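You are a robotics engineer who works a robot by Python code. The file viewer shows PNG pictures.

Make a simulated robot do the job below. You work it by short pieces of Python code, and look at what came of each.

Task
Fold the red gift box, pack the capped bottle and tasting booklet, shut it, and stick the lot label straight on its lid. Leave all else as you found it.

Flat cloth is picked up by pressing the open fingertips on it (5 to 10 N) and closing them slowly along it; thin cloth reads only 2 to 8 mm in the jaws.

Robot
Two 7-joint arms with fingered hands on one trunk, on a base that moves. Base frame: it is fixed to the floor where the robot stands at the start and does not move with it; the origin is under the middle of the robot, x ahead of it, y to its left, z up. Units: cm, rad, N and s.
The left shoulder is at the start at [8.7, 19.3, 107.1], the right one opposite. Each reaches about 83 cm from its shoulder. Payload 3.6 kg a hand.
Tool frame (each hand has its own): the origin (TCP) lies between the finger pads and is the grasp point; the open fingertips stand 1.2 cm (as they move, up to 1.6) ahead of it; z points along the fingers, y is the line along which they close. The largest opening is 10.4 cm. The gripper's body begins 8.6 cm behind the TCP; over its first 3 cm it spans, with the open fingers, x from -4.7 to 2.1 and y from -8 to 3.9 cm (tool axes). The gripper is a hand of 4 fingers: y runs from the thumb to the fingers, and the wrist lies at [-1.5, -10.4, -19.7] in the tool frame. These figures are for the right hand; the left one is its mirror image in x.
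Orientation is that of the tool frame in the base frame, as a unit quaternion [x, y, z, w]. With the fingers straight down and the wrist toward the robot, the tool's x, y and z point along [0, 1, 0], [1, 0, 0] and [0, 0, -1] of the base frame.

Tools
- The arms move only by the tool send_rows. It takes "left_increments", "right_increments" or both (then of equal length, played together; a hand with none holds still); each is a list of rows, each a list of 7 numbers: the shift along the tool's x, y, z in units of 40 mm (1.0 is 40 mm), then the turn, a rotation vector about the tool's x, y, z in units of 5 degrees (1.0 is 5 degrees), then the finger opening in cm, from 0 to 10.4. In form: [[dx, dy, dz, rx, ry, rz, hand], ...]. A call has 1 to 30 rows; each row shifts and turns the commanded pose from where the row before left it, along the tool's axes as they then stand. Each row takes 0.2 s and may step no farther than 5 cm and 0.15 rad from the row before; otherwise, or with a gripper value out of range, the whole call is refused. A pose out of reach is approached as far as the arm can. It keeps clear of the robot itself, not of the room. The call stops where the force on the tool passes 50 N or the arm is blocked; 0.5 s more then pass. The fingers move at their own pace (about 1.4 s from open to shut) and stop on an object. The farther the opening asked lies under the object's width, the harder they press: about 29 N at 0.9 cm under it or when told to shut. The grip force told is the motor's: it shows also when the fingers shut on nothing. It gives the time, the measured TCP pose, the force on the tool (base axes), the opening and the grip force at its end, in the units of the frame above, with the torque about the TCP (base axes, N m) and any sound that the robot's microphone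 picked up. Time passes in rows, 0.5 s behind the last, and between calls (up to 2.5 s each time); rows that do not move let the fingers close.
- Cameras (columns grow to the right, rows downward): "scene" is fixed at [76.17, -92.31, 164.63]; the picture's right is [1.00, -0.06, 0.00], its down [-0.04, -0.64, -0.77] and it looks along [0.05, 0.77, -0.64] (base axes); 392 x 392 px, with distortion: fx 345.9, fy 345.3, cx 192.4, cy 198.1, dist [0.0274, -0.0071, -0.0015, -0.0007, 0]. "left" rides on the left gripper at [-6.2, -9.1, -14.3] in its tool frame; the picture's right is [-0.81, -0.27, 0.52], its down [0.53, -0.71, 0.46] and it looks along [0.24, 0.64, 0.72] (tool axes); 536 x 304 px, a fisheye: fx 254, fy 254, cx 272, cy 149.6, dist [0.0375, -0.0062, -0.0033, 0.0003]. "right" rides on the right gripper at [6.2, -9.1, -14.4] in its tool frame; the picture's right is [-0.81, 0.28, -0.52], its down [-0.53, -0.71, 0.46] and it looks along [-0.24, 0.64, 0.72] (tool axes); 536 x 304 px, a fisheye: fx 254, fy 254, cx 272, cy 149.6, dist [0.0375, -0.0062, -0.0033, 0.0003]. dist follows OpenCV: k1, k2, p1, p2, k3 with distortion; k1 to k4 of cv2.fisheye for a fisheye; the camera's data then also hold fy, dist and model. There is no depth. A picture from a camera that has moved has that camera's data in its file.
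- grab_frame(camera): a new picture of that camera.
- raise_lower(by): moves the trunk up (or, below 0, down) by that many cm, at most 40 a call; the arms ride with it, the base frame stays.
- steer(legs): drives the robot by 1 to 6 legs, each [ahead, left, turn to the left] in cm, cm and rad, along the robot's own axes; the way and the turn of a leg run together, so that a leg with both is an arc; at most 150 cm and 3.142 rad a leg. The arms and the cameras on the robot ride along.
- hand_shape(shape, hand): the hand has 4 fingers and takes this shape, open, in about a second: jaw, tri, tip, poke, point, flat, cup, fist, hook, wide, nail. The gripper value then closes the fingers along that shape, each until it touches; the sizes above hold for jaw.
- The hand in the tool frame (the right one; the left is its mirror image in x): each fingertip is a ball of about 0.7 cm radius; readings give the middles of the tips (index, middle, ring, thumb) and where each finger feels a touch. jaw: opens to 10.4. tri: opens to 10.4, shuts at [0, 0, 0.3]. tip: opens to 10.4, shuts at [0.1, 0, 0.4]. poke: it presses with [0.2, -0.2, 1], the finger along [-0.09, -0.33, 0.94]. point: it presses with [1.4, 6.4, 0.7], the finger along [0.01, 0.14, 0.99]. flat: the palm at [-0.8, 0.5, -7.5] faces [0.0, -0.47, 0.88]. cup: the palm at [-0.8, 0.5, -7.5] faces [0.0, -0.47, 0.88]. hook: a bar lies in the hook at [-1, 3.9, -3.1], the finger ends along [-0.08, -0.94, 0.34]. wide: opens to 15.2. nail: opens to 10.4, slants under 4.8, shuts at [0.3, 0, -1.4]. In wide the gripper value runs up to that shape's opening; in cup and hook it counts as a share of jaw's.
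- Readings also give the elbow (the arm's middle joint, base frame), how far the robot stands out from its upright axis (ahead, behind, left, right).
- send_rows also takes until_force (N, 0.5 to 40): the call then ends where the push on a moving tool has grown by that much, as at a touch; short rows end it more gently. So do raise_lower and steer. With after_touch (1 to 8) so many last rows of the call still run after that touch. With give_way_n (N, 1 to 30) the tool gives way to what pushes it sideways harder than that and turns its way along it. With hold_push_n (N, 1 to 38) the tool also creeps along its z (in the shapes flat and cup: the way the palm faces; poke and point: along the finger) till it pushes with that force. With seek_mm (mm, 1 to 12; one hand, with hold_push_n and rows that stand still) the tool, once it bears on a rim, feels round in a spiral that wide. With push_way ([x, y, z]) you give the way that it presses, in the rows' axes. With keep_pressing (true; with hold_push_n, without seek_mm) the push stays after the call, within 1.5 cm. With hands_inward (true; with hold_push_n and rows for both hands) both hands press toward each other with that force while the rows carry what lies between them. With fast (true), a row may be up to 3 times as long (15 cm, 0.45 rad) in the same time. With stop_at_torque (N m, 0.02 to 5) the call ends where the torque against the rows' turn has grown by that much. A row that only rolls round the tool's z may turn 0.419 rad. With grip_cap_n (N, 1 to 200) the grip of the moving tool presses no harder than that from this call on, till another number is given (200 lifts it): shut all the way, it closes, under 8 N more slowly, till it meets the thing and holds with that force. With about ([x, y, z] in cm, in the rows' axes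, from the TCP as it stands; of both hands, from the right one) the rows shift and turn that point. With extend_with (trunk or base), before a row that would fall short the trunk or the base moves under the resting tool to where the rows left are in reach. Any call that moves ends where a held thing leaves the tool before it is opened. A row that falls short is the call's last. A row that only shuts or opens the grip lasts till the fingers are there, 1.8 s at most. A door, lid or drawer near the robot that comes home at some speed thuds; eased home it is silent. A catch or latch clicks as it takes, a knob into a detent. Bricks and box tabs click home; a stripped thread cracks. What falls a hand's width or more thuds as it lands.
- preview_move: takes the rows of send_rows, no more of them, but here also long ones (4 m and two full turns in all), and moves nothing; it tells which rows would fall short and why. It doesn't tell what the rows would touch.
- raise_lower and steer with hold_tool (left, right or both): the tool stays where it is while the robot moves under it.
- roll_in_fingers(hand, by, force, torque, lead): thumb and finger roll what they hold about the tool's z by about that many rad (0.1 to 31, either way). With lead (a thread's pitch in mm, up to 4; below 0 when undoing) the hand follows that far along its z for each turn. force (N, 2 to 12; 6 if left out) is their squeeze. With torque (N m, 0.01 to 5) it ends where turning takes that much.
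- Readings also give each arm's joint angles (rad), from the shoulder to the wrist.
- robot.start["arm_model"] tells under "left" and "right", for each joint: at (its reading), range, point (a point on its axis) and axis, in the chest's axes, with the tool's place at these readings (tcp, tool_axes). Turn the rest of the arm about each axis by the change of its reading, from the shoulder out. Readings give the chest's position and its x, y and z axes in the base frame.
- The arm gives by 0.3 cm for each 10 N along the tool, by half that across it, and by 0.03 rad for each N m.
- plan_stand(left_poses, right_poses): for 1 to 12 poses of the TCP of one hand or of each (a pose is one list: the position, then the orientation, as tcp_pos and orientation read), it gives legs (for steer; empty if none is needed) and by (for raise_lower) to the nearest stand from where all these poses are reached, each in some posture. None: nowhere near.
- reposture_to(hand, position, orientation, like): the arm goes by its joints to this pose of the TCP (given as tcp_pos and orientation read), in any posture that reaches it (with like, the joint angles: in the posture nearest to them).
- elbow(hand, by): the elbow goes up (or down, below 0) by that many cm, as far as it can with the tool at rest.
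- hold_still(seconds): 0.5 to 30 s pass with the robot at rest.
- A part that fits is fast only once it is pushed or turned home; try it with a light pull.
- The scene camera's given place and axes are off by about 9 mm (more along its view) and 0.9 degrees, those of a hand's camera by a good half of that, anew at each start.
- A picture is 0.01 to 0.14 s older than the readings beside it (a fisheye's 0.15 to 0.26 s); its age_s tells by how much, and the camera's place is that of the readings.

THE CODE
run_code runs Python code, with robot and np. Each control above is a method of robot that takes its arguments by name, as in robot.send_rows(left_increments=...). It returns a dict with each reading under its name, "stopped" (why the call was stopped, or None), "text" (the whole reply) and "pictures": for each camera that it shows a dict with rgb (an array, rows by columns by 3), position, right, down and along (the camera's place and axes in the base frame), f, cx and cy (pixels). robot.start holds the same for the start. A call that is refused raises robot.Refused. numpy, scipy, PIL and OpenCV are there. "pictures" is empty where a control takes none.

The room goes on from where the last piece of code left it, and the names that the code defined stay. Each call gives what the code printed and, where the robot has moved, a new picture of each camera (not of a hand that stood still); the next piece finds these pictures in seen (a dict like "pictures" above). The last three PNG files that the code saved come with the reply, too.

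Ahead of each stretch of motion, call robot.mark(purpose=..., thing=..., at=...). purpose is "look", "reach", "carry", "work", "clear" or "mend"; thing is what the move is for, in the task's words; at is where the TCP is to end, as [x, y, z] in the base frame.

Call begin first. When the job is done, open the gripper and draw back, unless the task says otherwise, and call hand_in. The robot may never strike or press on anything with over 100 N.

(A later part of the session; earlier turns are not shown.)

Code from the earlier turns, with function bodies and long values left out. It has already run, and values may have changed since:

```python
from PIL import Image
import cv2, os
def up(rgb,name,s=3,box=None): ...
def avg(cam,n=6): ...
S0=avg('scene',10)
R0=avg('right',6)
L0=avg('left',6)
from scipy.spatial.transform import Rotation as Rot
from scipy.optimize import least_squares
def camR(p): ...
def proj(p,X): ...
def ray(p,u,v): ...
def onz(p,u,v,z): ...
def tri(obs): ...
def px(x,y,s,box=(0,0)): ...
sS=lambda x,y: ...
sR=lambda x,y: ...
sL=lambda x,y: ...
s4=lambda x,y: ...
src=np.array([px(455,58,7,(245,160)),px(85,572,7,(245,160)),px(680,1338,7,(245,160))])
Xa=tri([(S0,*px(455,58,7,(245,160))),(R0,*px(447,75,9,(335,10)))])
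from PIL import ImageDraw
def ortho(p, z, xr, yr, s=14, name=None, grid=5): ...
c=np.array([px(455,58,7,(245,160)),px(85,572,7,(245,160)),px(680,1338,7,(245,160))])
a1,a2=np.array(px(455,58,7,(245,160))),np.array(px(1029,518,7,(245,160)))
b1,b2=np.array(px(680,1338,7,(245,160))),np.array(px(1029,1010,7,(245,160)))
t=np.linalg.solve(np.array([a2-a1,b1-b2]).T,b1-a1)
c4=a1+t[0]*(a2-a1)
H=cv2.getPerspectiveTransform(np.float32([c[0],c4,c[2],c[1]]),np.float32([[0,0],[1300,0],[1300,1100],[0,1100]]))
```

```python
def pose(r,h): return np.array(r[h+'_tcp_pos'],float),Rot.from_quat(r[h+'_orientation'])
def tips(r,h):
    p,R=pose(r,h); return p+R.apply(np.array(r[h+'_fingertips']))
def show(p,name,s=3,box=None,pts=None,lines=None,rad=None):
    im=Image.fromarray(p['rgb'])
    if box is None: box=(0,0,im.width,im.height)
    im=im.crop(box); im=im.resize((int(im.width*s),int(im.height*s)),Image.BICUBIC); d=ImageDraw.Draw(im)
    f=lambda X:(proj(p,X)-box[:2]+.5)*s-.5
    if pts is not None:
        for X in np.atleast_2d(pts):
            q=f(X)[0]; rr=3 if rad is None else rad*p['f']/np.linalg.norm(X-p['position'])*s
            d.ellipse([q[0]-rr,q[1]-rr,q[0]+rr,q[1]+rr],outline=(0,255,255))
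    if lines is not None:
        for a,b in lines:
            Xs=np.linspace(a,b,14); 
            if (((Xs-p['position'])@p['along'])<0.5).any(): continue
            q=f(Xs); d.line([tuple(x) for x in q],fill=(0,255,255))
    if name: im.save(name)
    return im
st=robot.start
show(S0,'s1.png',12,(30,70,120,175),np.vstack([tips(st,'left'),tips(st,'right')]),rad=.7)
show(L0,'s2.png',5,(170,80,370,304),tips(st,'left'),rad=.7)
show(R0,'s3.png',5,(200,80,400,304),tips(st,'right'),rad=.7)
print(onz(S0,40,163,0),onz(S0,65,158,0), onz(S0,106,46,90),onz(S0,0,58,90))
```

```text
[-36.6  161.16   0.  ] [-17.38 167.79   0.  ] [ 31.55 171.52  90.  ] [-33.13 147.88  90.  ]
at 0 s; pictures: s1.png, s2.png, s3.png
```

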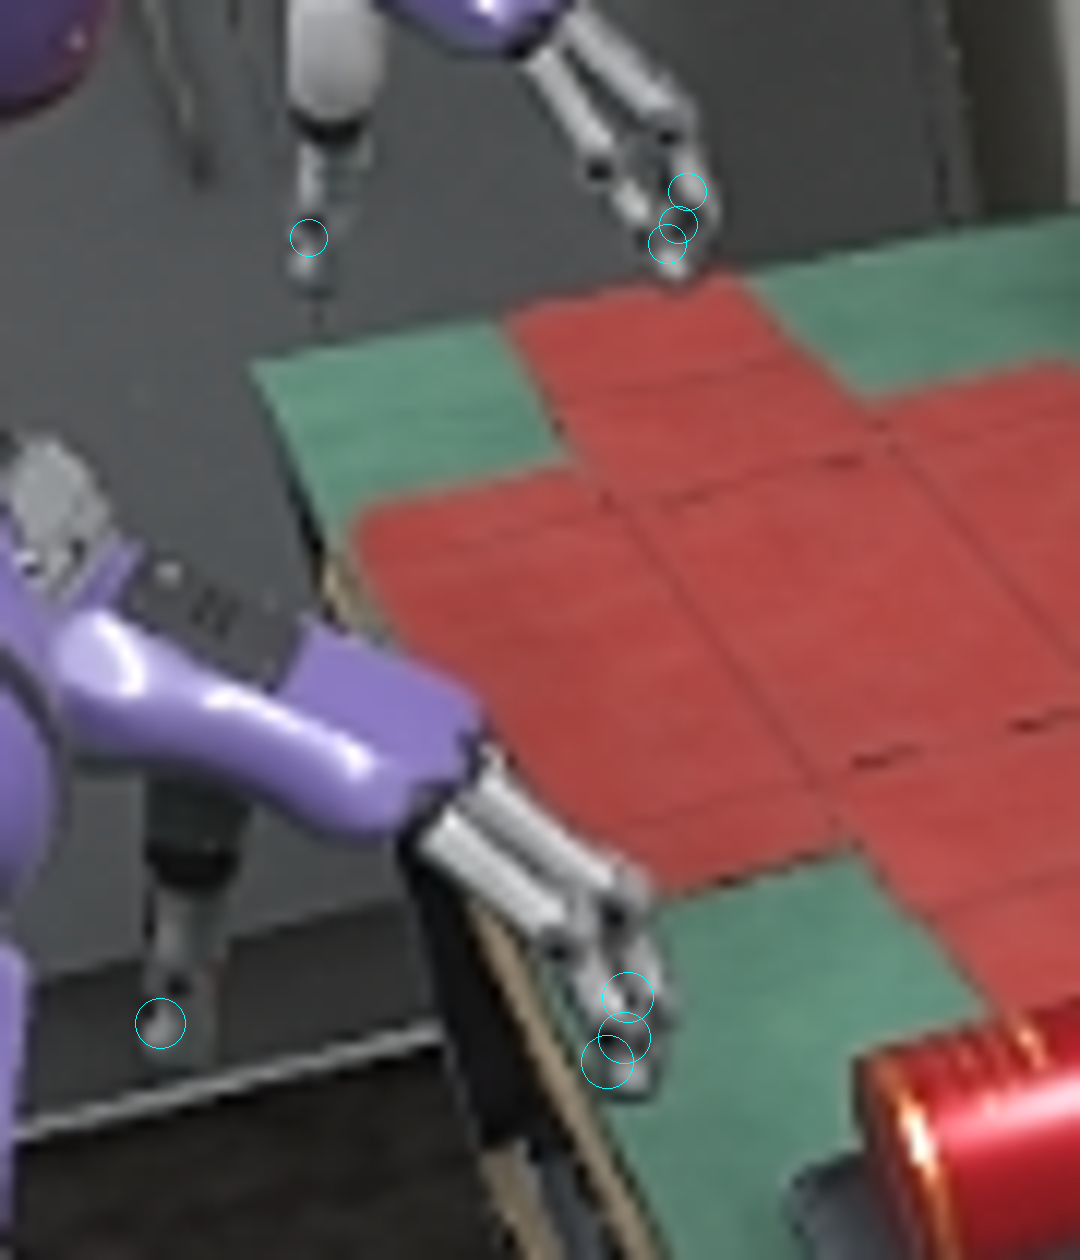

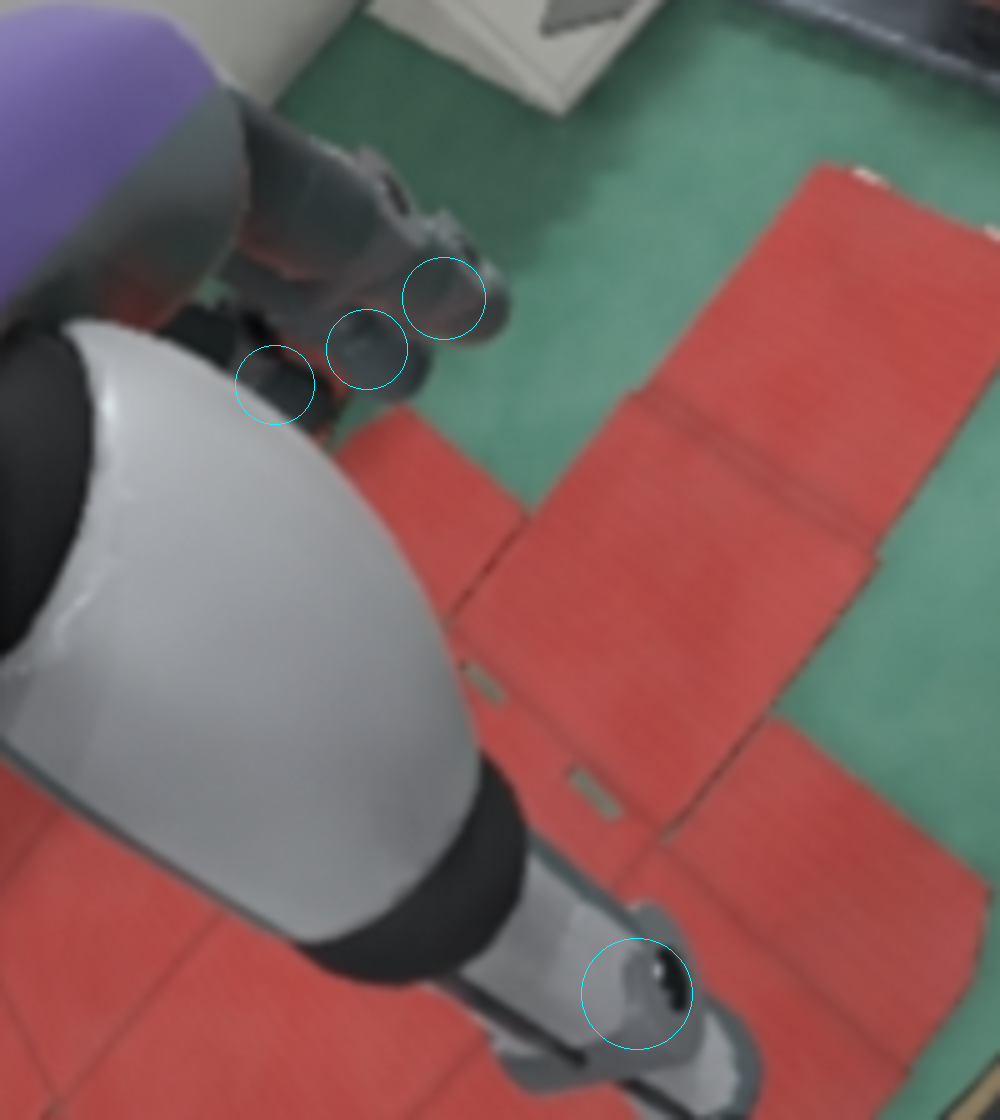

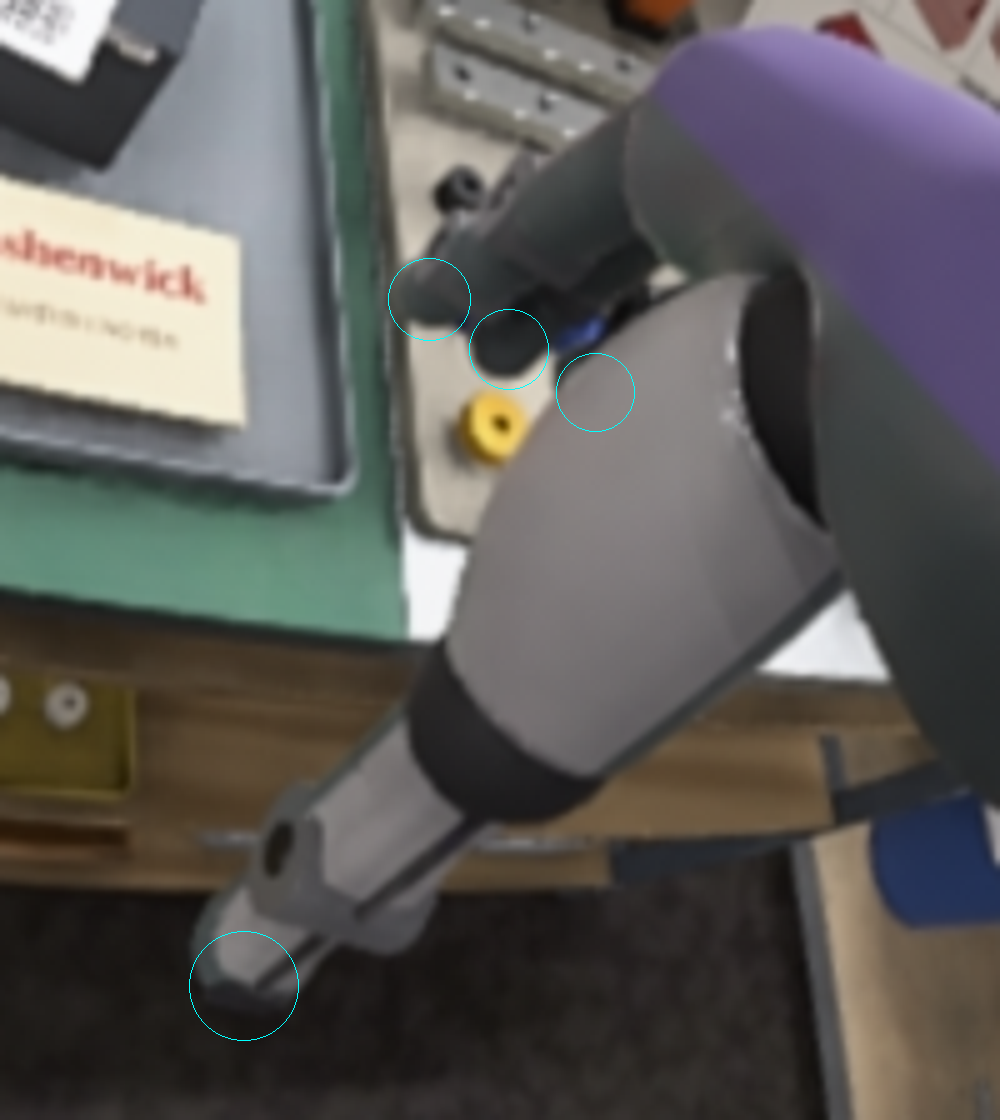

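```python
CORR={'scene':np.zeros(6),'left':np.zeros(6),'right':np.zeros(6)}  # translation (cam axes), rotation (cam axes)
S0['cam']='scene';L0['cam']='left';R0['cam']='right'
def cor(p,c=None):
    c=CORR[p['cam']] if c is None else c
    M=camR(p); U,_,Vt=np.linalg.svd(M); M=U@Vt
    q=dict(p); q['position']=p['position']+c[:3]@M
    M2=Rot.from_rotvec(c[3:]).as_matrix().T@M
    q['right'],q['down'],q['along']=M2; return q
OBS={}
OBS['iwn']=[sR(274,351),sL(1146,403)]
OBS['iwf']=[sR(359,183),sL(1005,338)]
OBS['owf']=[sR(165,134),sL(889,477),sS(828,622)]
OBS['own']=[sR(47,320),sL(1038,578),sS(604,690)]
OBS['cardc']=[sR(402,30),sL(847,309),sS(1127,630)]
OBS['b1']=[sR(745,449),sL(1313,139),s4(530,731)]
OBS['b2']=[sR(993,510),sL(1366,41),s4(578,804)]
OBS['b3']=[sR(996,660),sL(1468,61),s4(493,829)]
OBS['b4']=[sR(725,610),sL(1424,173),s4(450,752)]
OBS['l1']=[sR(729,319),sL(1262,83),s4(527,657)]
OBS['l2']=[sR(862,385),sL(1319,35),s4(532,696)]
OBS['l3']=[sR(806,196),sL(1160,37),s4(624,643)]
OBS['l4']=[sR(922,256),s4(632,680)]
OBS['giftc']=[(S0,*px(455,58,7,(245,160))),(R0,*px(447,75,9,(335,10)))]
OBS['decal']=[sL(547,48),s4(778,312)]
OBS['earc']=[sR(78,116),sL(826,549),sS(790,574)]
OBS['earf']=[sR(160,20),sL(753,485),sS(955,533)]
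OBS['fear']=[sL(976,668),sS(552,635)]
OBS['slot1']=[sL(866,716),sS(574,571)]
OBS['slot2']=[sL(799,650),sS(693,543)]
OBS['yel']=[sR(1199,659),s4(564,900)]
OBS['matc']=[sR(1127,829),s4(445,915)]
OBS['diam']=[sR(535,256),sL(1204,166),sS(756,752)]
FIX=[]  # (pic,u,v,X,sigma)
TL,TR=tips(st,'left'),tips(st,'right')
dz=np.array([0,0,-0.1])
f12=lambda x,y:(S0,*px(x,y,12,(30,70)))
FIX+=[(*f12(308,263),TL[3],.8),(*f12(676,260),TL[0],.8),(*f12(165,1036),TR[3],.8),(*f12(626,1074),TR[2],.8)]
fl=lambda x,y:(L0,*px(x,y,5,(170,80))); fr=lambda x,y:(R0,*px(x,y,5,(200,80)))
FIX+=[(*fl(470,305),TL[0],1.5),(*fl(390,362),TL[1],1.5),(*fl(705,1075),TL[3],2.5),(*fr(430,287),TR[0],1.5),(*fr(510,338),TR[1],1.5),(*fr(245,960),TR[3],2.5)]
def BA():
    names=list(OBS); X0=np.array([tri([(cor(p),u,v) for p,u,v in OBS[n]])[0] for n in names])
    cams=['scene','left','right']
    def res(x):
        C={c:x[6*i:6*i+6] for i,c in enumerate(cams)}; X=x[18:].reshape(-1,3); r=[];cache={}
        def g(p):
            if id(p) not in cache: cache[id(p)]=cor(p,C[p['cam']])
            return cache[id(p)]
        for n,Xi in zip(names,X):
            for p,u,v in OBS[n]: r+=list((proj(g(p),Xi)[0]-[u,v])/0.5)
        for p,u,v,Xi,sg in FIX: r+=list((proj(g(p),Xi)[0]-[u,v])/sg)
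        for c in cams:
            k=1 if c=='scene' else .6
            r+=list(C[c][:3]/(.8*k))+list(C[c][3:]/(.012*k))
        return np.array(r)
    s=least_squares(res,np.r_[np.concatenate([CORR[c] for c in cams]),X0.ravel()],loss='soft_l1')
    for i,c in enumerate(cams): CORR[c]=s.x[6*i:6*i+6]; print(c,CORR[c][:3],np.degrees(CORR[c][3:]))
    PT=dict(zip(names,s.x[18:].reshape(-1,3)))
    for n in names: print(n,PT[n],[np.round(proj(cor(p),PT[n])[0]-[u,v],1) for p,u,v in OBS[n]])
    print([np.round(proj(cor(p),X)[0]-[u,v],1) for p,u,v,X,sg in FIX])
    return PT
PT=BA()
```

```text
scene [-0.4   0.32 -0.34] [0.2  0.08 0.38]
left [-0.46 -0.22  1.75] [-0.2  -0.16  0.35]
right [ 0.11  0.23 -0.75] [ 0.22 -0.42  0.02]
iwn [51.72 33.37 84.88] [array([ 0.1, -0.1]), array([0.1, 0.1])]
iwf [61.6  37.99 85.04] [array([-0.1,  0.2]), array([-0.1, -0.2])]
owf [57.33 48.97 84.95] [array([-0.2,  0.2]), array([-0.2, -0.2]), array([-0. ,  0.1])]
own [46.2  43.76 84.59] [array([ 0.3, -0.1]), array([-0.1,  0.1]), array([-1.,  0.])]
cardc [72.56 46.35 85.17] [array([-0.1, -0.6]), array([0.2, 0.1]), array([0.1, 0.5])]
b1 [59.95 13.37 86.49] [array([0.1, 0.4]), array([-0.6, -0.1]), array([-0.2, -0.2])]
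b2 [65.01  2.38 86.32] [array([-0.3,  0.7]), array([-0.2, -0.6]), array([ 0.2, -0.2])]
b3 [57.72 -0.76 86.58] [array([ 0.4, -0.1]), array([-0.1,  0.6]), array([-0.2, -0.2])]
b4 [52.76 10.17 86.49] [array([-0. , -0.2]), array([-0., -0.]), array([-0.5,  0.6])]
l1 [60.32 16.34 92.59] [array([-0. , -0.6]), array([0.4, 0.1]), array([0.1, 0.4])]
l2 [61.24 10.42 92.55] [array([ 0. , -0.1]), array([0.3, 0.2]), array([ 0.4, -0.2])]
l3 [68.96 17.71 92.91] [array([ 0.3, -0.1]), array([-0.2,  0.2]), array([-0.8,  0.2])]
l4 [70.06 11.86 92.77] [array([-0.,  0.]), array([ 0., -0.])]
giftc [113.92 -14.6  109.29] [array([ 0., -0.]), array([-0.,  0.])]
decal [ 86.36  51.98 111.24] [array([0.1, 0.1]), array([ 0. , -0.3])]
earc [55.21 54.7  84.77] [array([-0.2, -0.1]), array([0.2, 0. ]), array([ 0.5, -0.1])]
earf [63.39 58.4  84.78] [array([-0. ,  0.2]), array([-0.2, -0.1]), array([-0.1,  0. ])]
fear [43.36 48.95 84.76] [array([-0.1, -0.1]), array([-0.2,  0.2])]
slot1 [43.86 55.86 84.83] [array([0.1, 0.1]), array([ 0.3, -0.3])]
slot2 [49.75 58.64 84.83] [array([0.1, 0.1]), array([ 0.3, -0.4])]
yel [ 64.29 -10.19  86.54] [array([ 0., -0.]), array([-0.,  0.])]
matc [54.49 -9.76 85.15] [array([0., 0.]), array([ 0., -0.])]
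diam [57.06 23.67 92.98] [array([-0.3,  0.1]), array([ 0.1, -0.2]), array([0.6, 0.1])]
[array([ 0.3, -0.4]), array([-0.6,  0.2]), array([0.6, 0.3]), array([-0.6,  0. ]), array([ 0.1, -0.2]), array([-0.7, -0.6]), array([-0.9,  0.9]), array([0.1, 1.2]), array([-0.5,  0.7]), array([ 0.8, -2.5])]
at 0 s; pictures: none, as the robot has not moved
```

```python
BOX=dict(o=np.array([41.2,69.3,0.]),a=np.radians(24.8))
def BR(): return Rot.from_rotvec([0,0,BOX['a']])
def W(q): return BOX['o']+BR().apply(np.array(q,float))
def B(X): return BR().inv().apply(np.array(X,float)-BOX['o'])
def orthoB(p,z,ur,vr,s=14,name=None,grid=5,lines=None):
    us=np.arange(ur[1],ur[0],-1/s); vs=np.arange(vr[1],vr[0],-1/s)
    V,U=np.meshgrid(vs,us); Pn=W(np.stack([U.ravel(),V.ravel(),np.full(U.size,z)],1))
    uv=proj(cor(p),Pn).astype(np.float32).reshape(U.shape+(2,))
    im=Image.fromarray(cv2.remap(p['rgb'],uv[...,0],uv[...,1],cv2.INTER_CUBIC)); d=ImageDraw.Draw(im,'RGBA')
    if grid:
        for x in range(int(np.ceil(ur[0]/grid))*grid,int(ur[1])+1,grid):
            v=(ur[1]-x)*s; d.line([(0,v),(im.width,v)],fill=(255,255,0,50)); d.text((2,v-11),str(x),fill=(255,255,0,255))
        for y in range(int(np.ceil(vr[0]/grid))*grid,int(vr[1])+1,grid):
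            u=(vr[1]-y)*s; d.line([(u,0),(u,im.height)],fill=(255,255,0,50)); d.text((u+2,2),str(y),fill=(255,255,0,255))
    if lines:
        for a,b in lines: d.line([((vr[1]-a[1])*s,(ur[1]-a[0])*s),((vr[1]-b[1])*s,(ur[1]-b[0])*s)],fill=(0,255,255,255))
    if name: im.save(name)
    return im
orthoB(S0,84.85,(-25,47),(-45,45),16,'s1.png')
orthoB(L0,84.85,(-25,47),(-45,45),16,'s2.png')
for n in PT: print(n,B(PT[n]))
```

```text
iwn [ -5.52 -37.03  84.88]
iwf [  5.38 -36.98  85.04]
owf [  6.12 -25.22  84.95]
own [ -6.17 -25.28  84.59]
cardc [ 18.84 -33.98  85.17]
b1 [ -6.44 -58.64  86.49]
b2 [ -6.45 -70.74  86.32]
b3 [-14.39 -70.53  86.58]
b4 [-14.3  -58.53  86.49]
l1 [ -4.86 -56.1   92.59]
l2 [ -6.51 -61.85  92.55]
l3 [  3.56 -58.47  92.91]
l4 [  2.1  -64.25  92.77]
giftc [  30.83 -106.66  109.29]
decal [ 33.73 -34.66 111.24]
earc [  6.6  -19.13  84.77]
earf [ 15.57 -19.2   84.78]
fear [ -6.57 -19.38  84.76]
slot1 [ -3.22 -13.31  84.83]
slot2 [  3.29 -13.27  84.83]
yel [-12.38 -81.84  86.54]
matc [-21.1  -77.34  85.15]
diam [ -4.74 -48.07  92.98]
at 0 s; pictures: s1.png, s2.png
```

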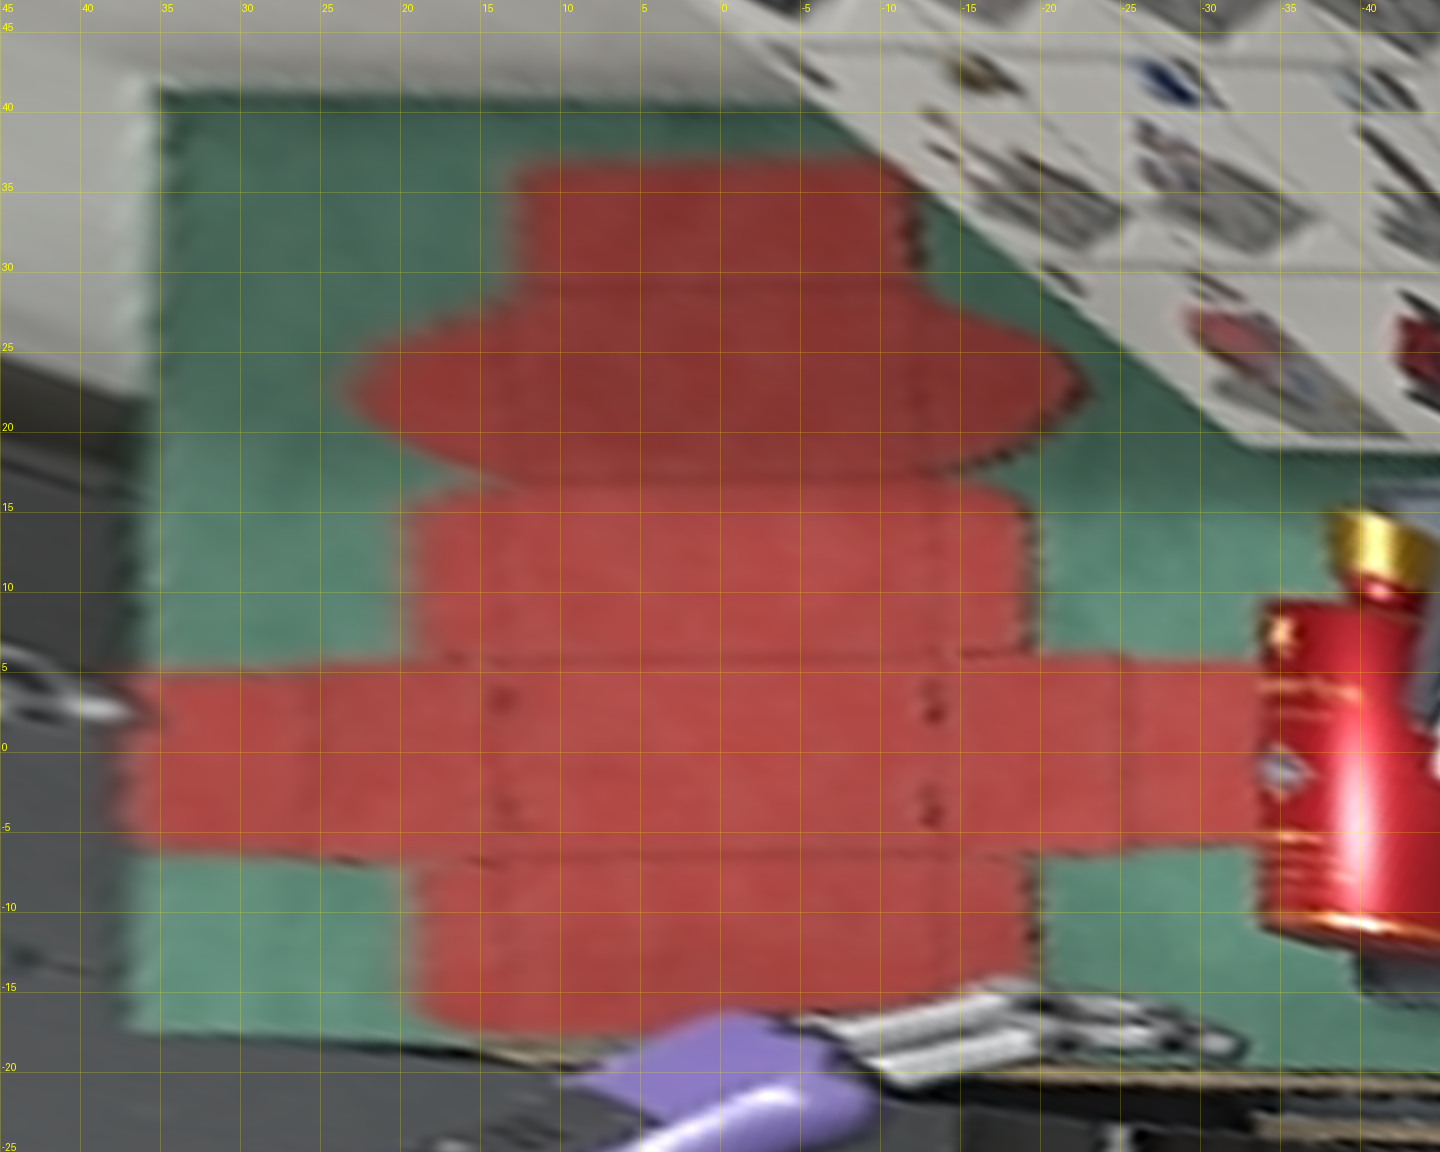

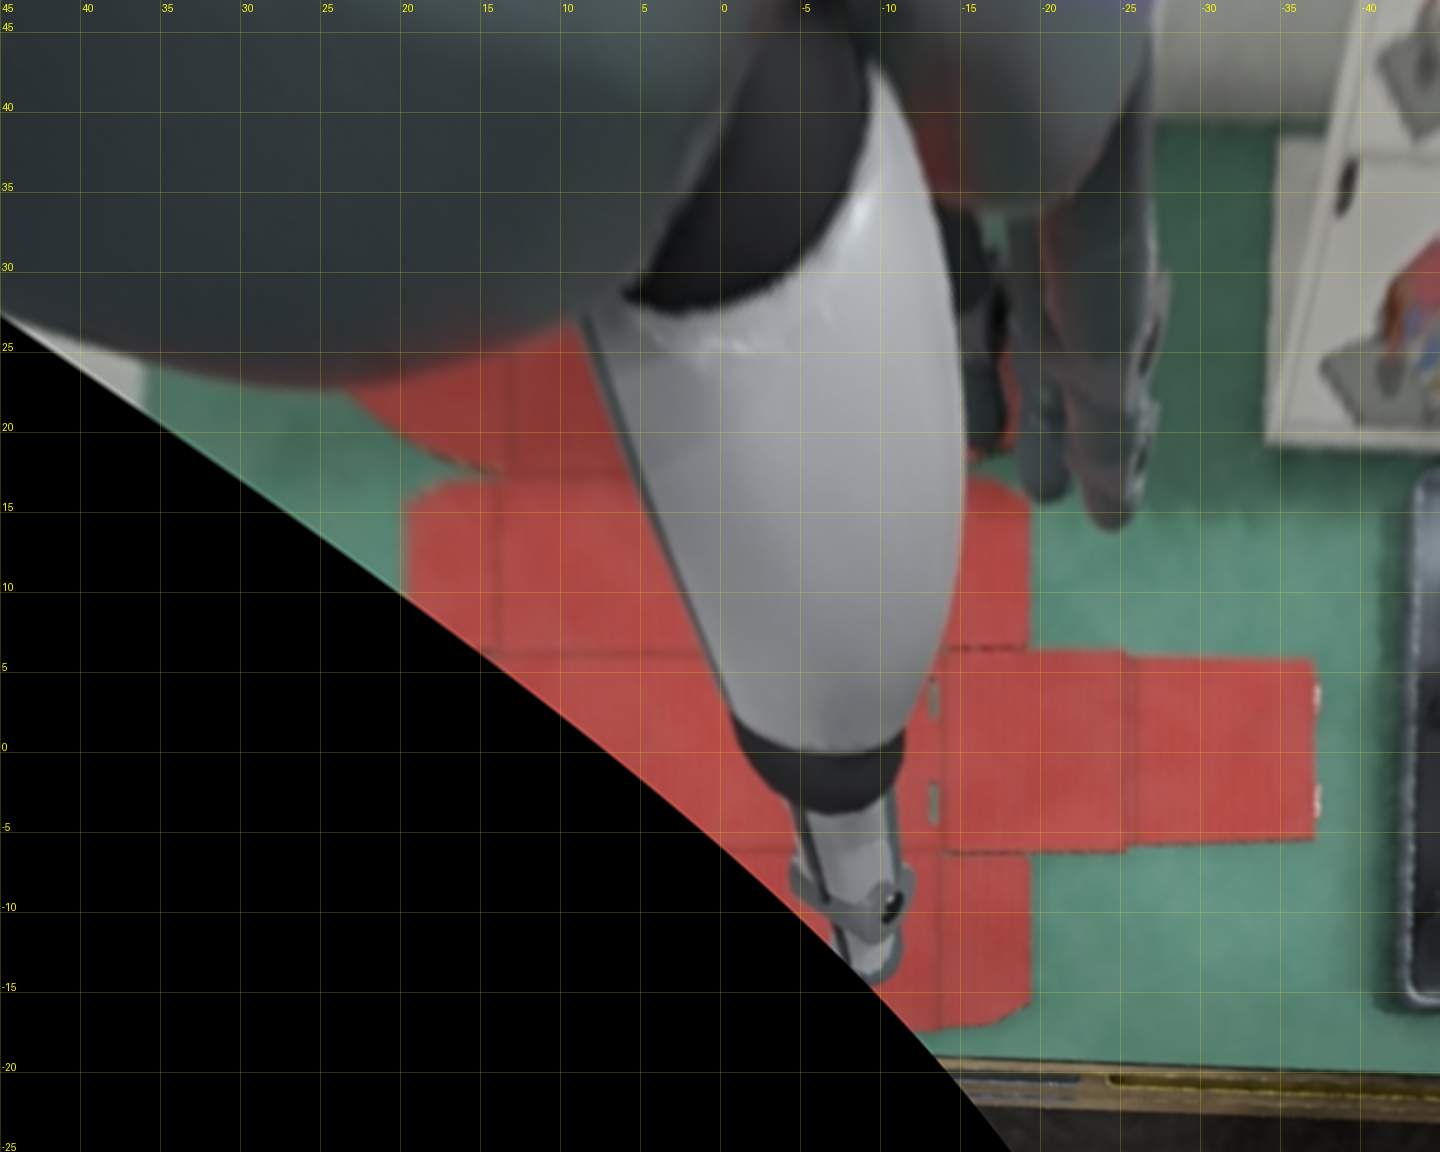

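```python
BOX['o']=W([0,0.15,0]); BOX['a']=np.radians(25.1)
LOG=[]
def rep(r,full=False):
    global last
    last=r; LOG.append({k:v for k,v in r.items() if k!='pictures'})
    print('t',r.get('time_s'),'stopped:',r['stopped'])
    for h in('left','right'):
        if h+'_tcp_pos' in r:
            p,R=pose(r,h); Rb=(BR().inv()*R).as_matrix()
            print(h,'B',B(p),'z',Rb[:,2],'y',Rb[:,1],'F',BR().inv().apply(r[h+'_force']),'w',r[h+'_width'],'g',r[h+'_grasp_force'],'q',r[h+'_joint angles'])
    known=('tcp_pos','orientation','_force','_torque','_width','_shape','fingertips','joint angles','_elbow','trunk travel','robot x','stands out','chest','time_s')
    for l in r['text'].split('\n'):
        if full or not any(k in l.split(':')[0] for k in known): print('  |',l)
    return r
th=0.43+0.002
goal=W([-52,0,0])[:2]-np.array([-0.26,-0.03])
goal=Rot.from_rotvec([0,0,0.002]).apply([*goal,0])[:2]
V=np.array([[np.sin(th)/th,-(1-np.cos(th))/th],[(1-np.cos(th))/th,np.sin(th)/th]])
al=np.linalg.solve(V,goal); print(goal,al)
robot.mark(purpose='reach',thing='red gift box',at=list(W([-10,1.4,107])))
r=rep(robot.steer(legs=[[float(al[0]),float(al[1]),th]]),True)
```

```text
[-5.79 47.4 ] [ 4.54 47.91]
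t 4.6 stopped: None
left B [-14.92  45.48 109.77] z [ 0.  0. -1.] y [ 1.   -0.01  0.  ] F [0.06 1.08 0.4 ] w 10.37 g 0.0 q [0.578, 1.442, 0.998, 1.906, 1.581, -1.915, 0.241]
right B [ -9.54   1.28 106.99] z [-0. -0. -1.] y [ 1.   -0.01 -0.  ] F [ 0.48  0.55 -0.3 ] w 10.35 g 0.1 q [2.443, 0.316, -1.129, 2.068, 1.393, -2.011, 1.634]
  | time_s: 4.6
  | left_tcp_pos: [8.34, 104.29, 109.77]
  | left_orientation: [0.54, 0.842, 0.0, 0.0]
  | left_force: [-0.4, 1.0, 0.4]
  | left_torque: [-0.03, -0.02, 0.03]
  | left_width: 10.37
  | left_grasp_force: 0.0
  | left_shape: jaw
  | left_fingertips: [[-0.6, 5.77, 0.34], [1.08, 5.84, 0.37], [2.8, 5.95, -0.07], [-0.02, -5.94, 0.15]]
  | left_joint angles: [0.578, 1.442, 0.998, 1.906, 1.581, -1.915, 0.241]
  | left_elbow: [-17.27, 98.02, 105.36]
  | right_tcp_pos: [31.95, 66.55, 106.99]
  | right_orientation: [0.541, 0.841, -0.001, 0.001]
  | right_force: [0.2, 0.7, -0.3]
  | right_torque: [-0.03, -0.02, 0.0]
  | right_width: 10.35
  | right_grasp_force: 0.1
  | right_shape: jaw
  | right_fingertips: [[0.67, 5.77, 0.31], [-1.1, 5.96, 0.42], [-2.82, 5.93, 0.04], [-0.01, -5.84, 0.25]]
  | right_joint angles: [2.443, 0.316, -1.129, 2.068, 1.393, -2.011, 1.634]
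  | right_elbow: [39.37, 39.45, 116.44]
  | trunk travel left (down, up): [-30.0, 23.6]
  | robot x, y, heading: [-5.72, 47.79, 0.43]
  | stands out: [49.6, 28.4, 57.3, 33.0]
  | chest position: [0.68, 50.79, 108.17]
  | chest axes: [[0.7517, 0.3437, -0.5628], [-0.4162, 0.9093, -0.0006], [0.5115, 0.2347, 0.8266]]
at 5 s; pictures: scene, right, left
```

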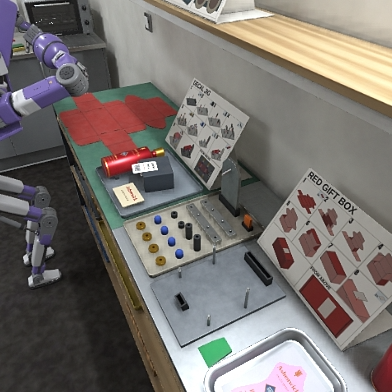

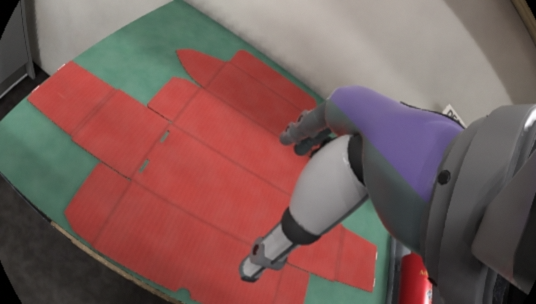

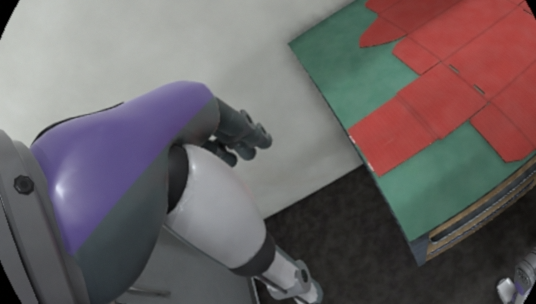

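```python
def snap(cam,n=4):
    q=avg(cam,n); q['cam']=cam; return q
R1=snap('right',6);L1=snap('left',6);S1=snap('scene',6)
up(R1['rgb'],'s1.png',4,(0,0,400,304)); up(L1['rgb'],'s2.png',5,(270,0,536,290))
a=orthoB(R1,84.85,(-25,47),(-45,45),16,'s3.png')
```

```text
at 5 s; pictures: s1.png, s2.png, s3.png
```

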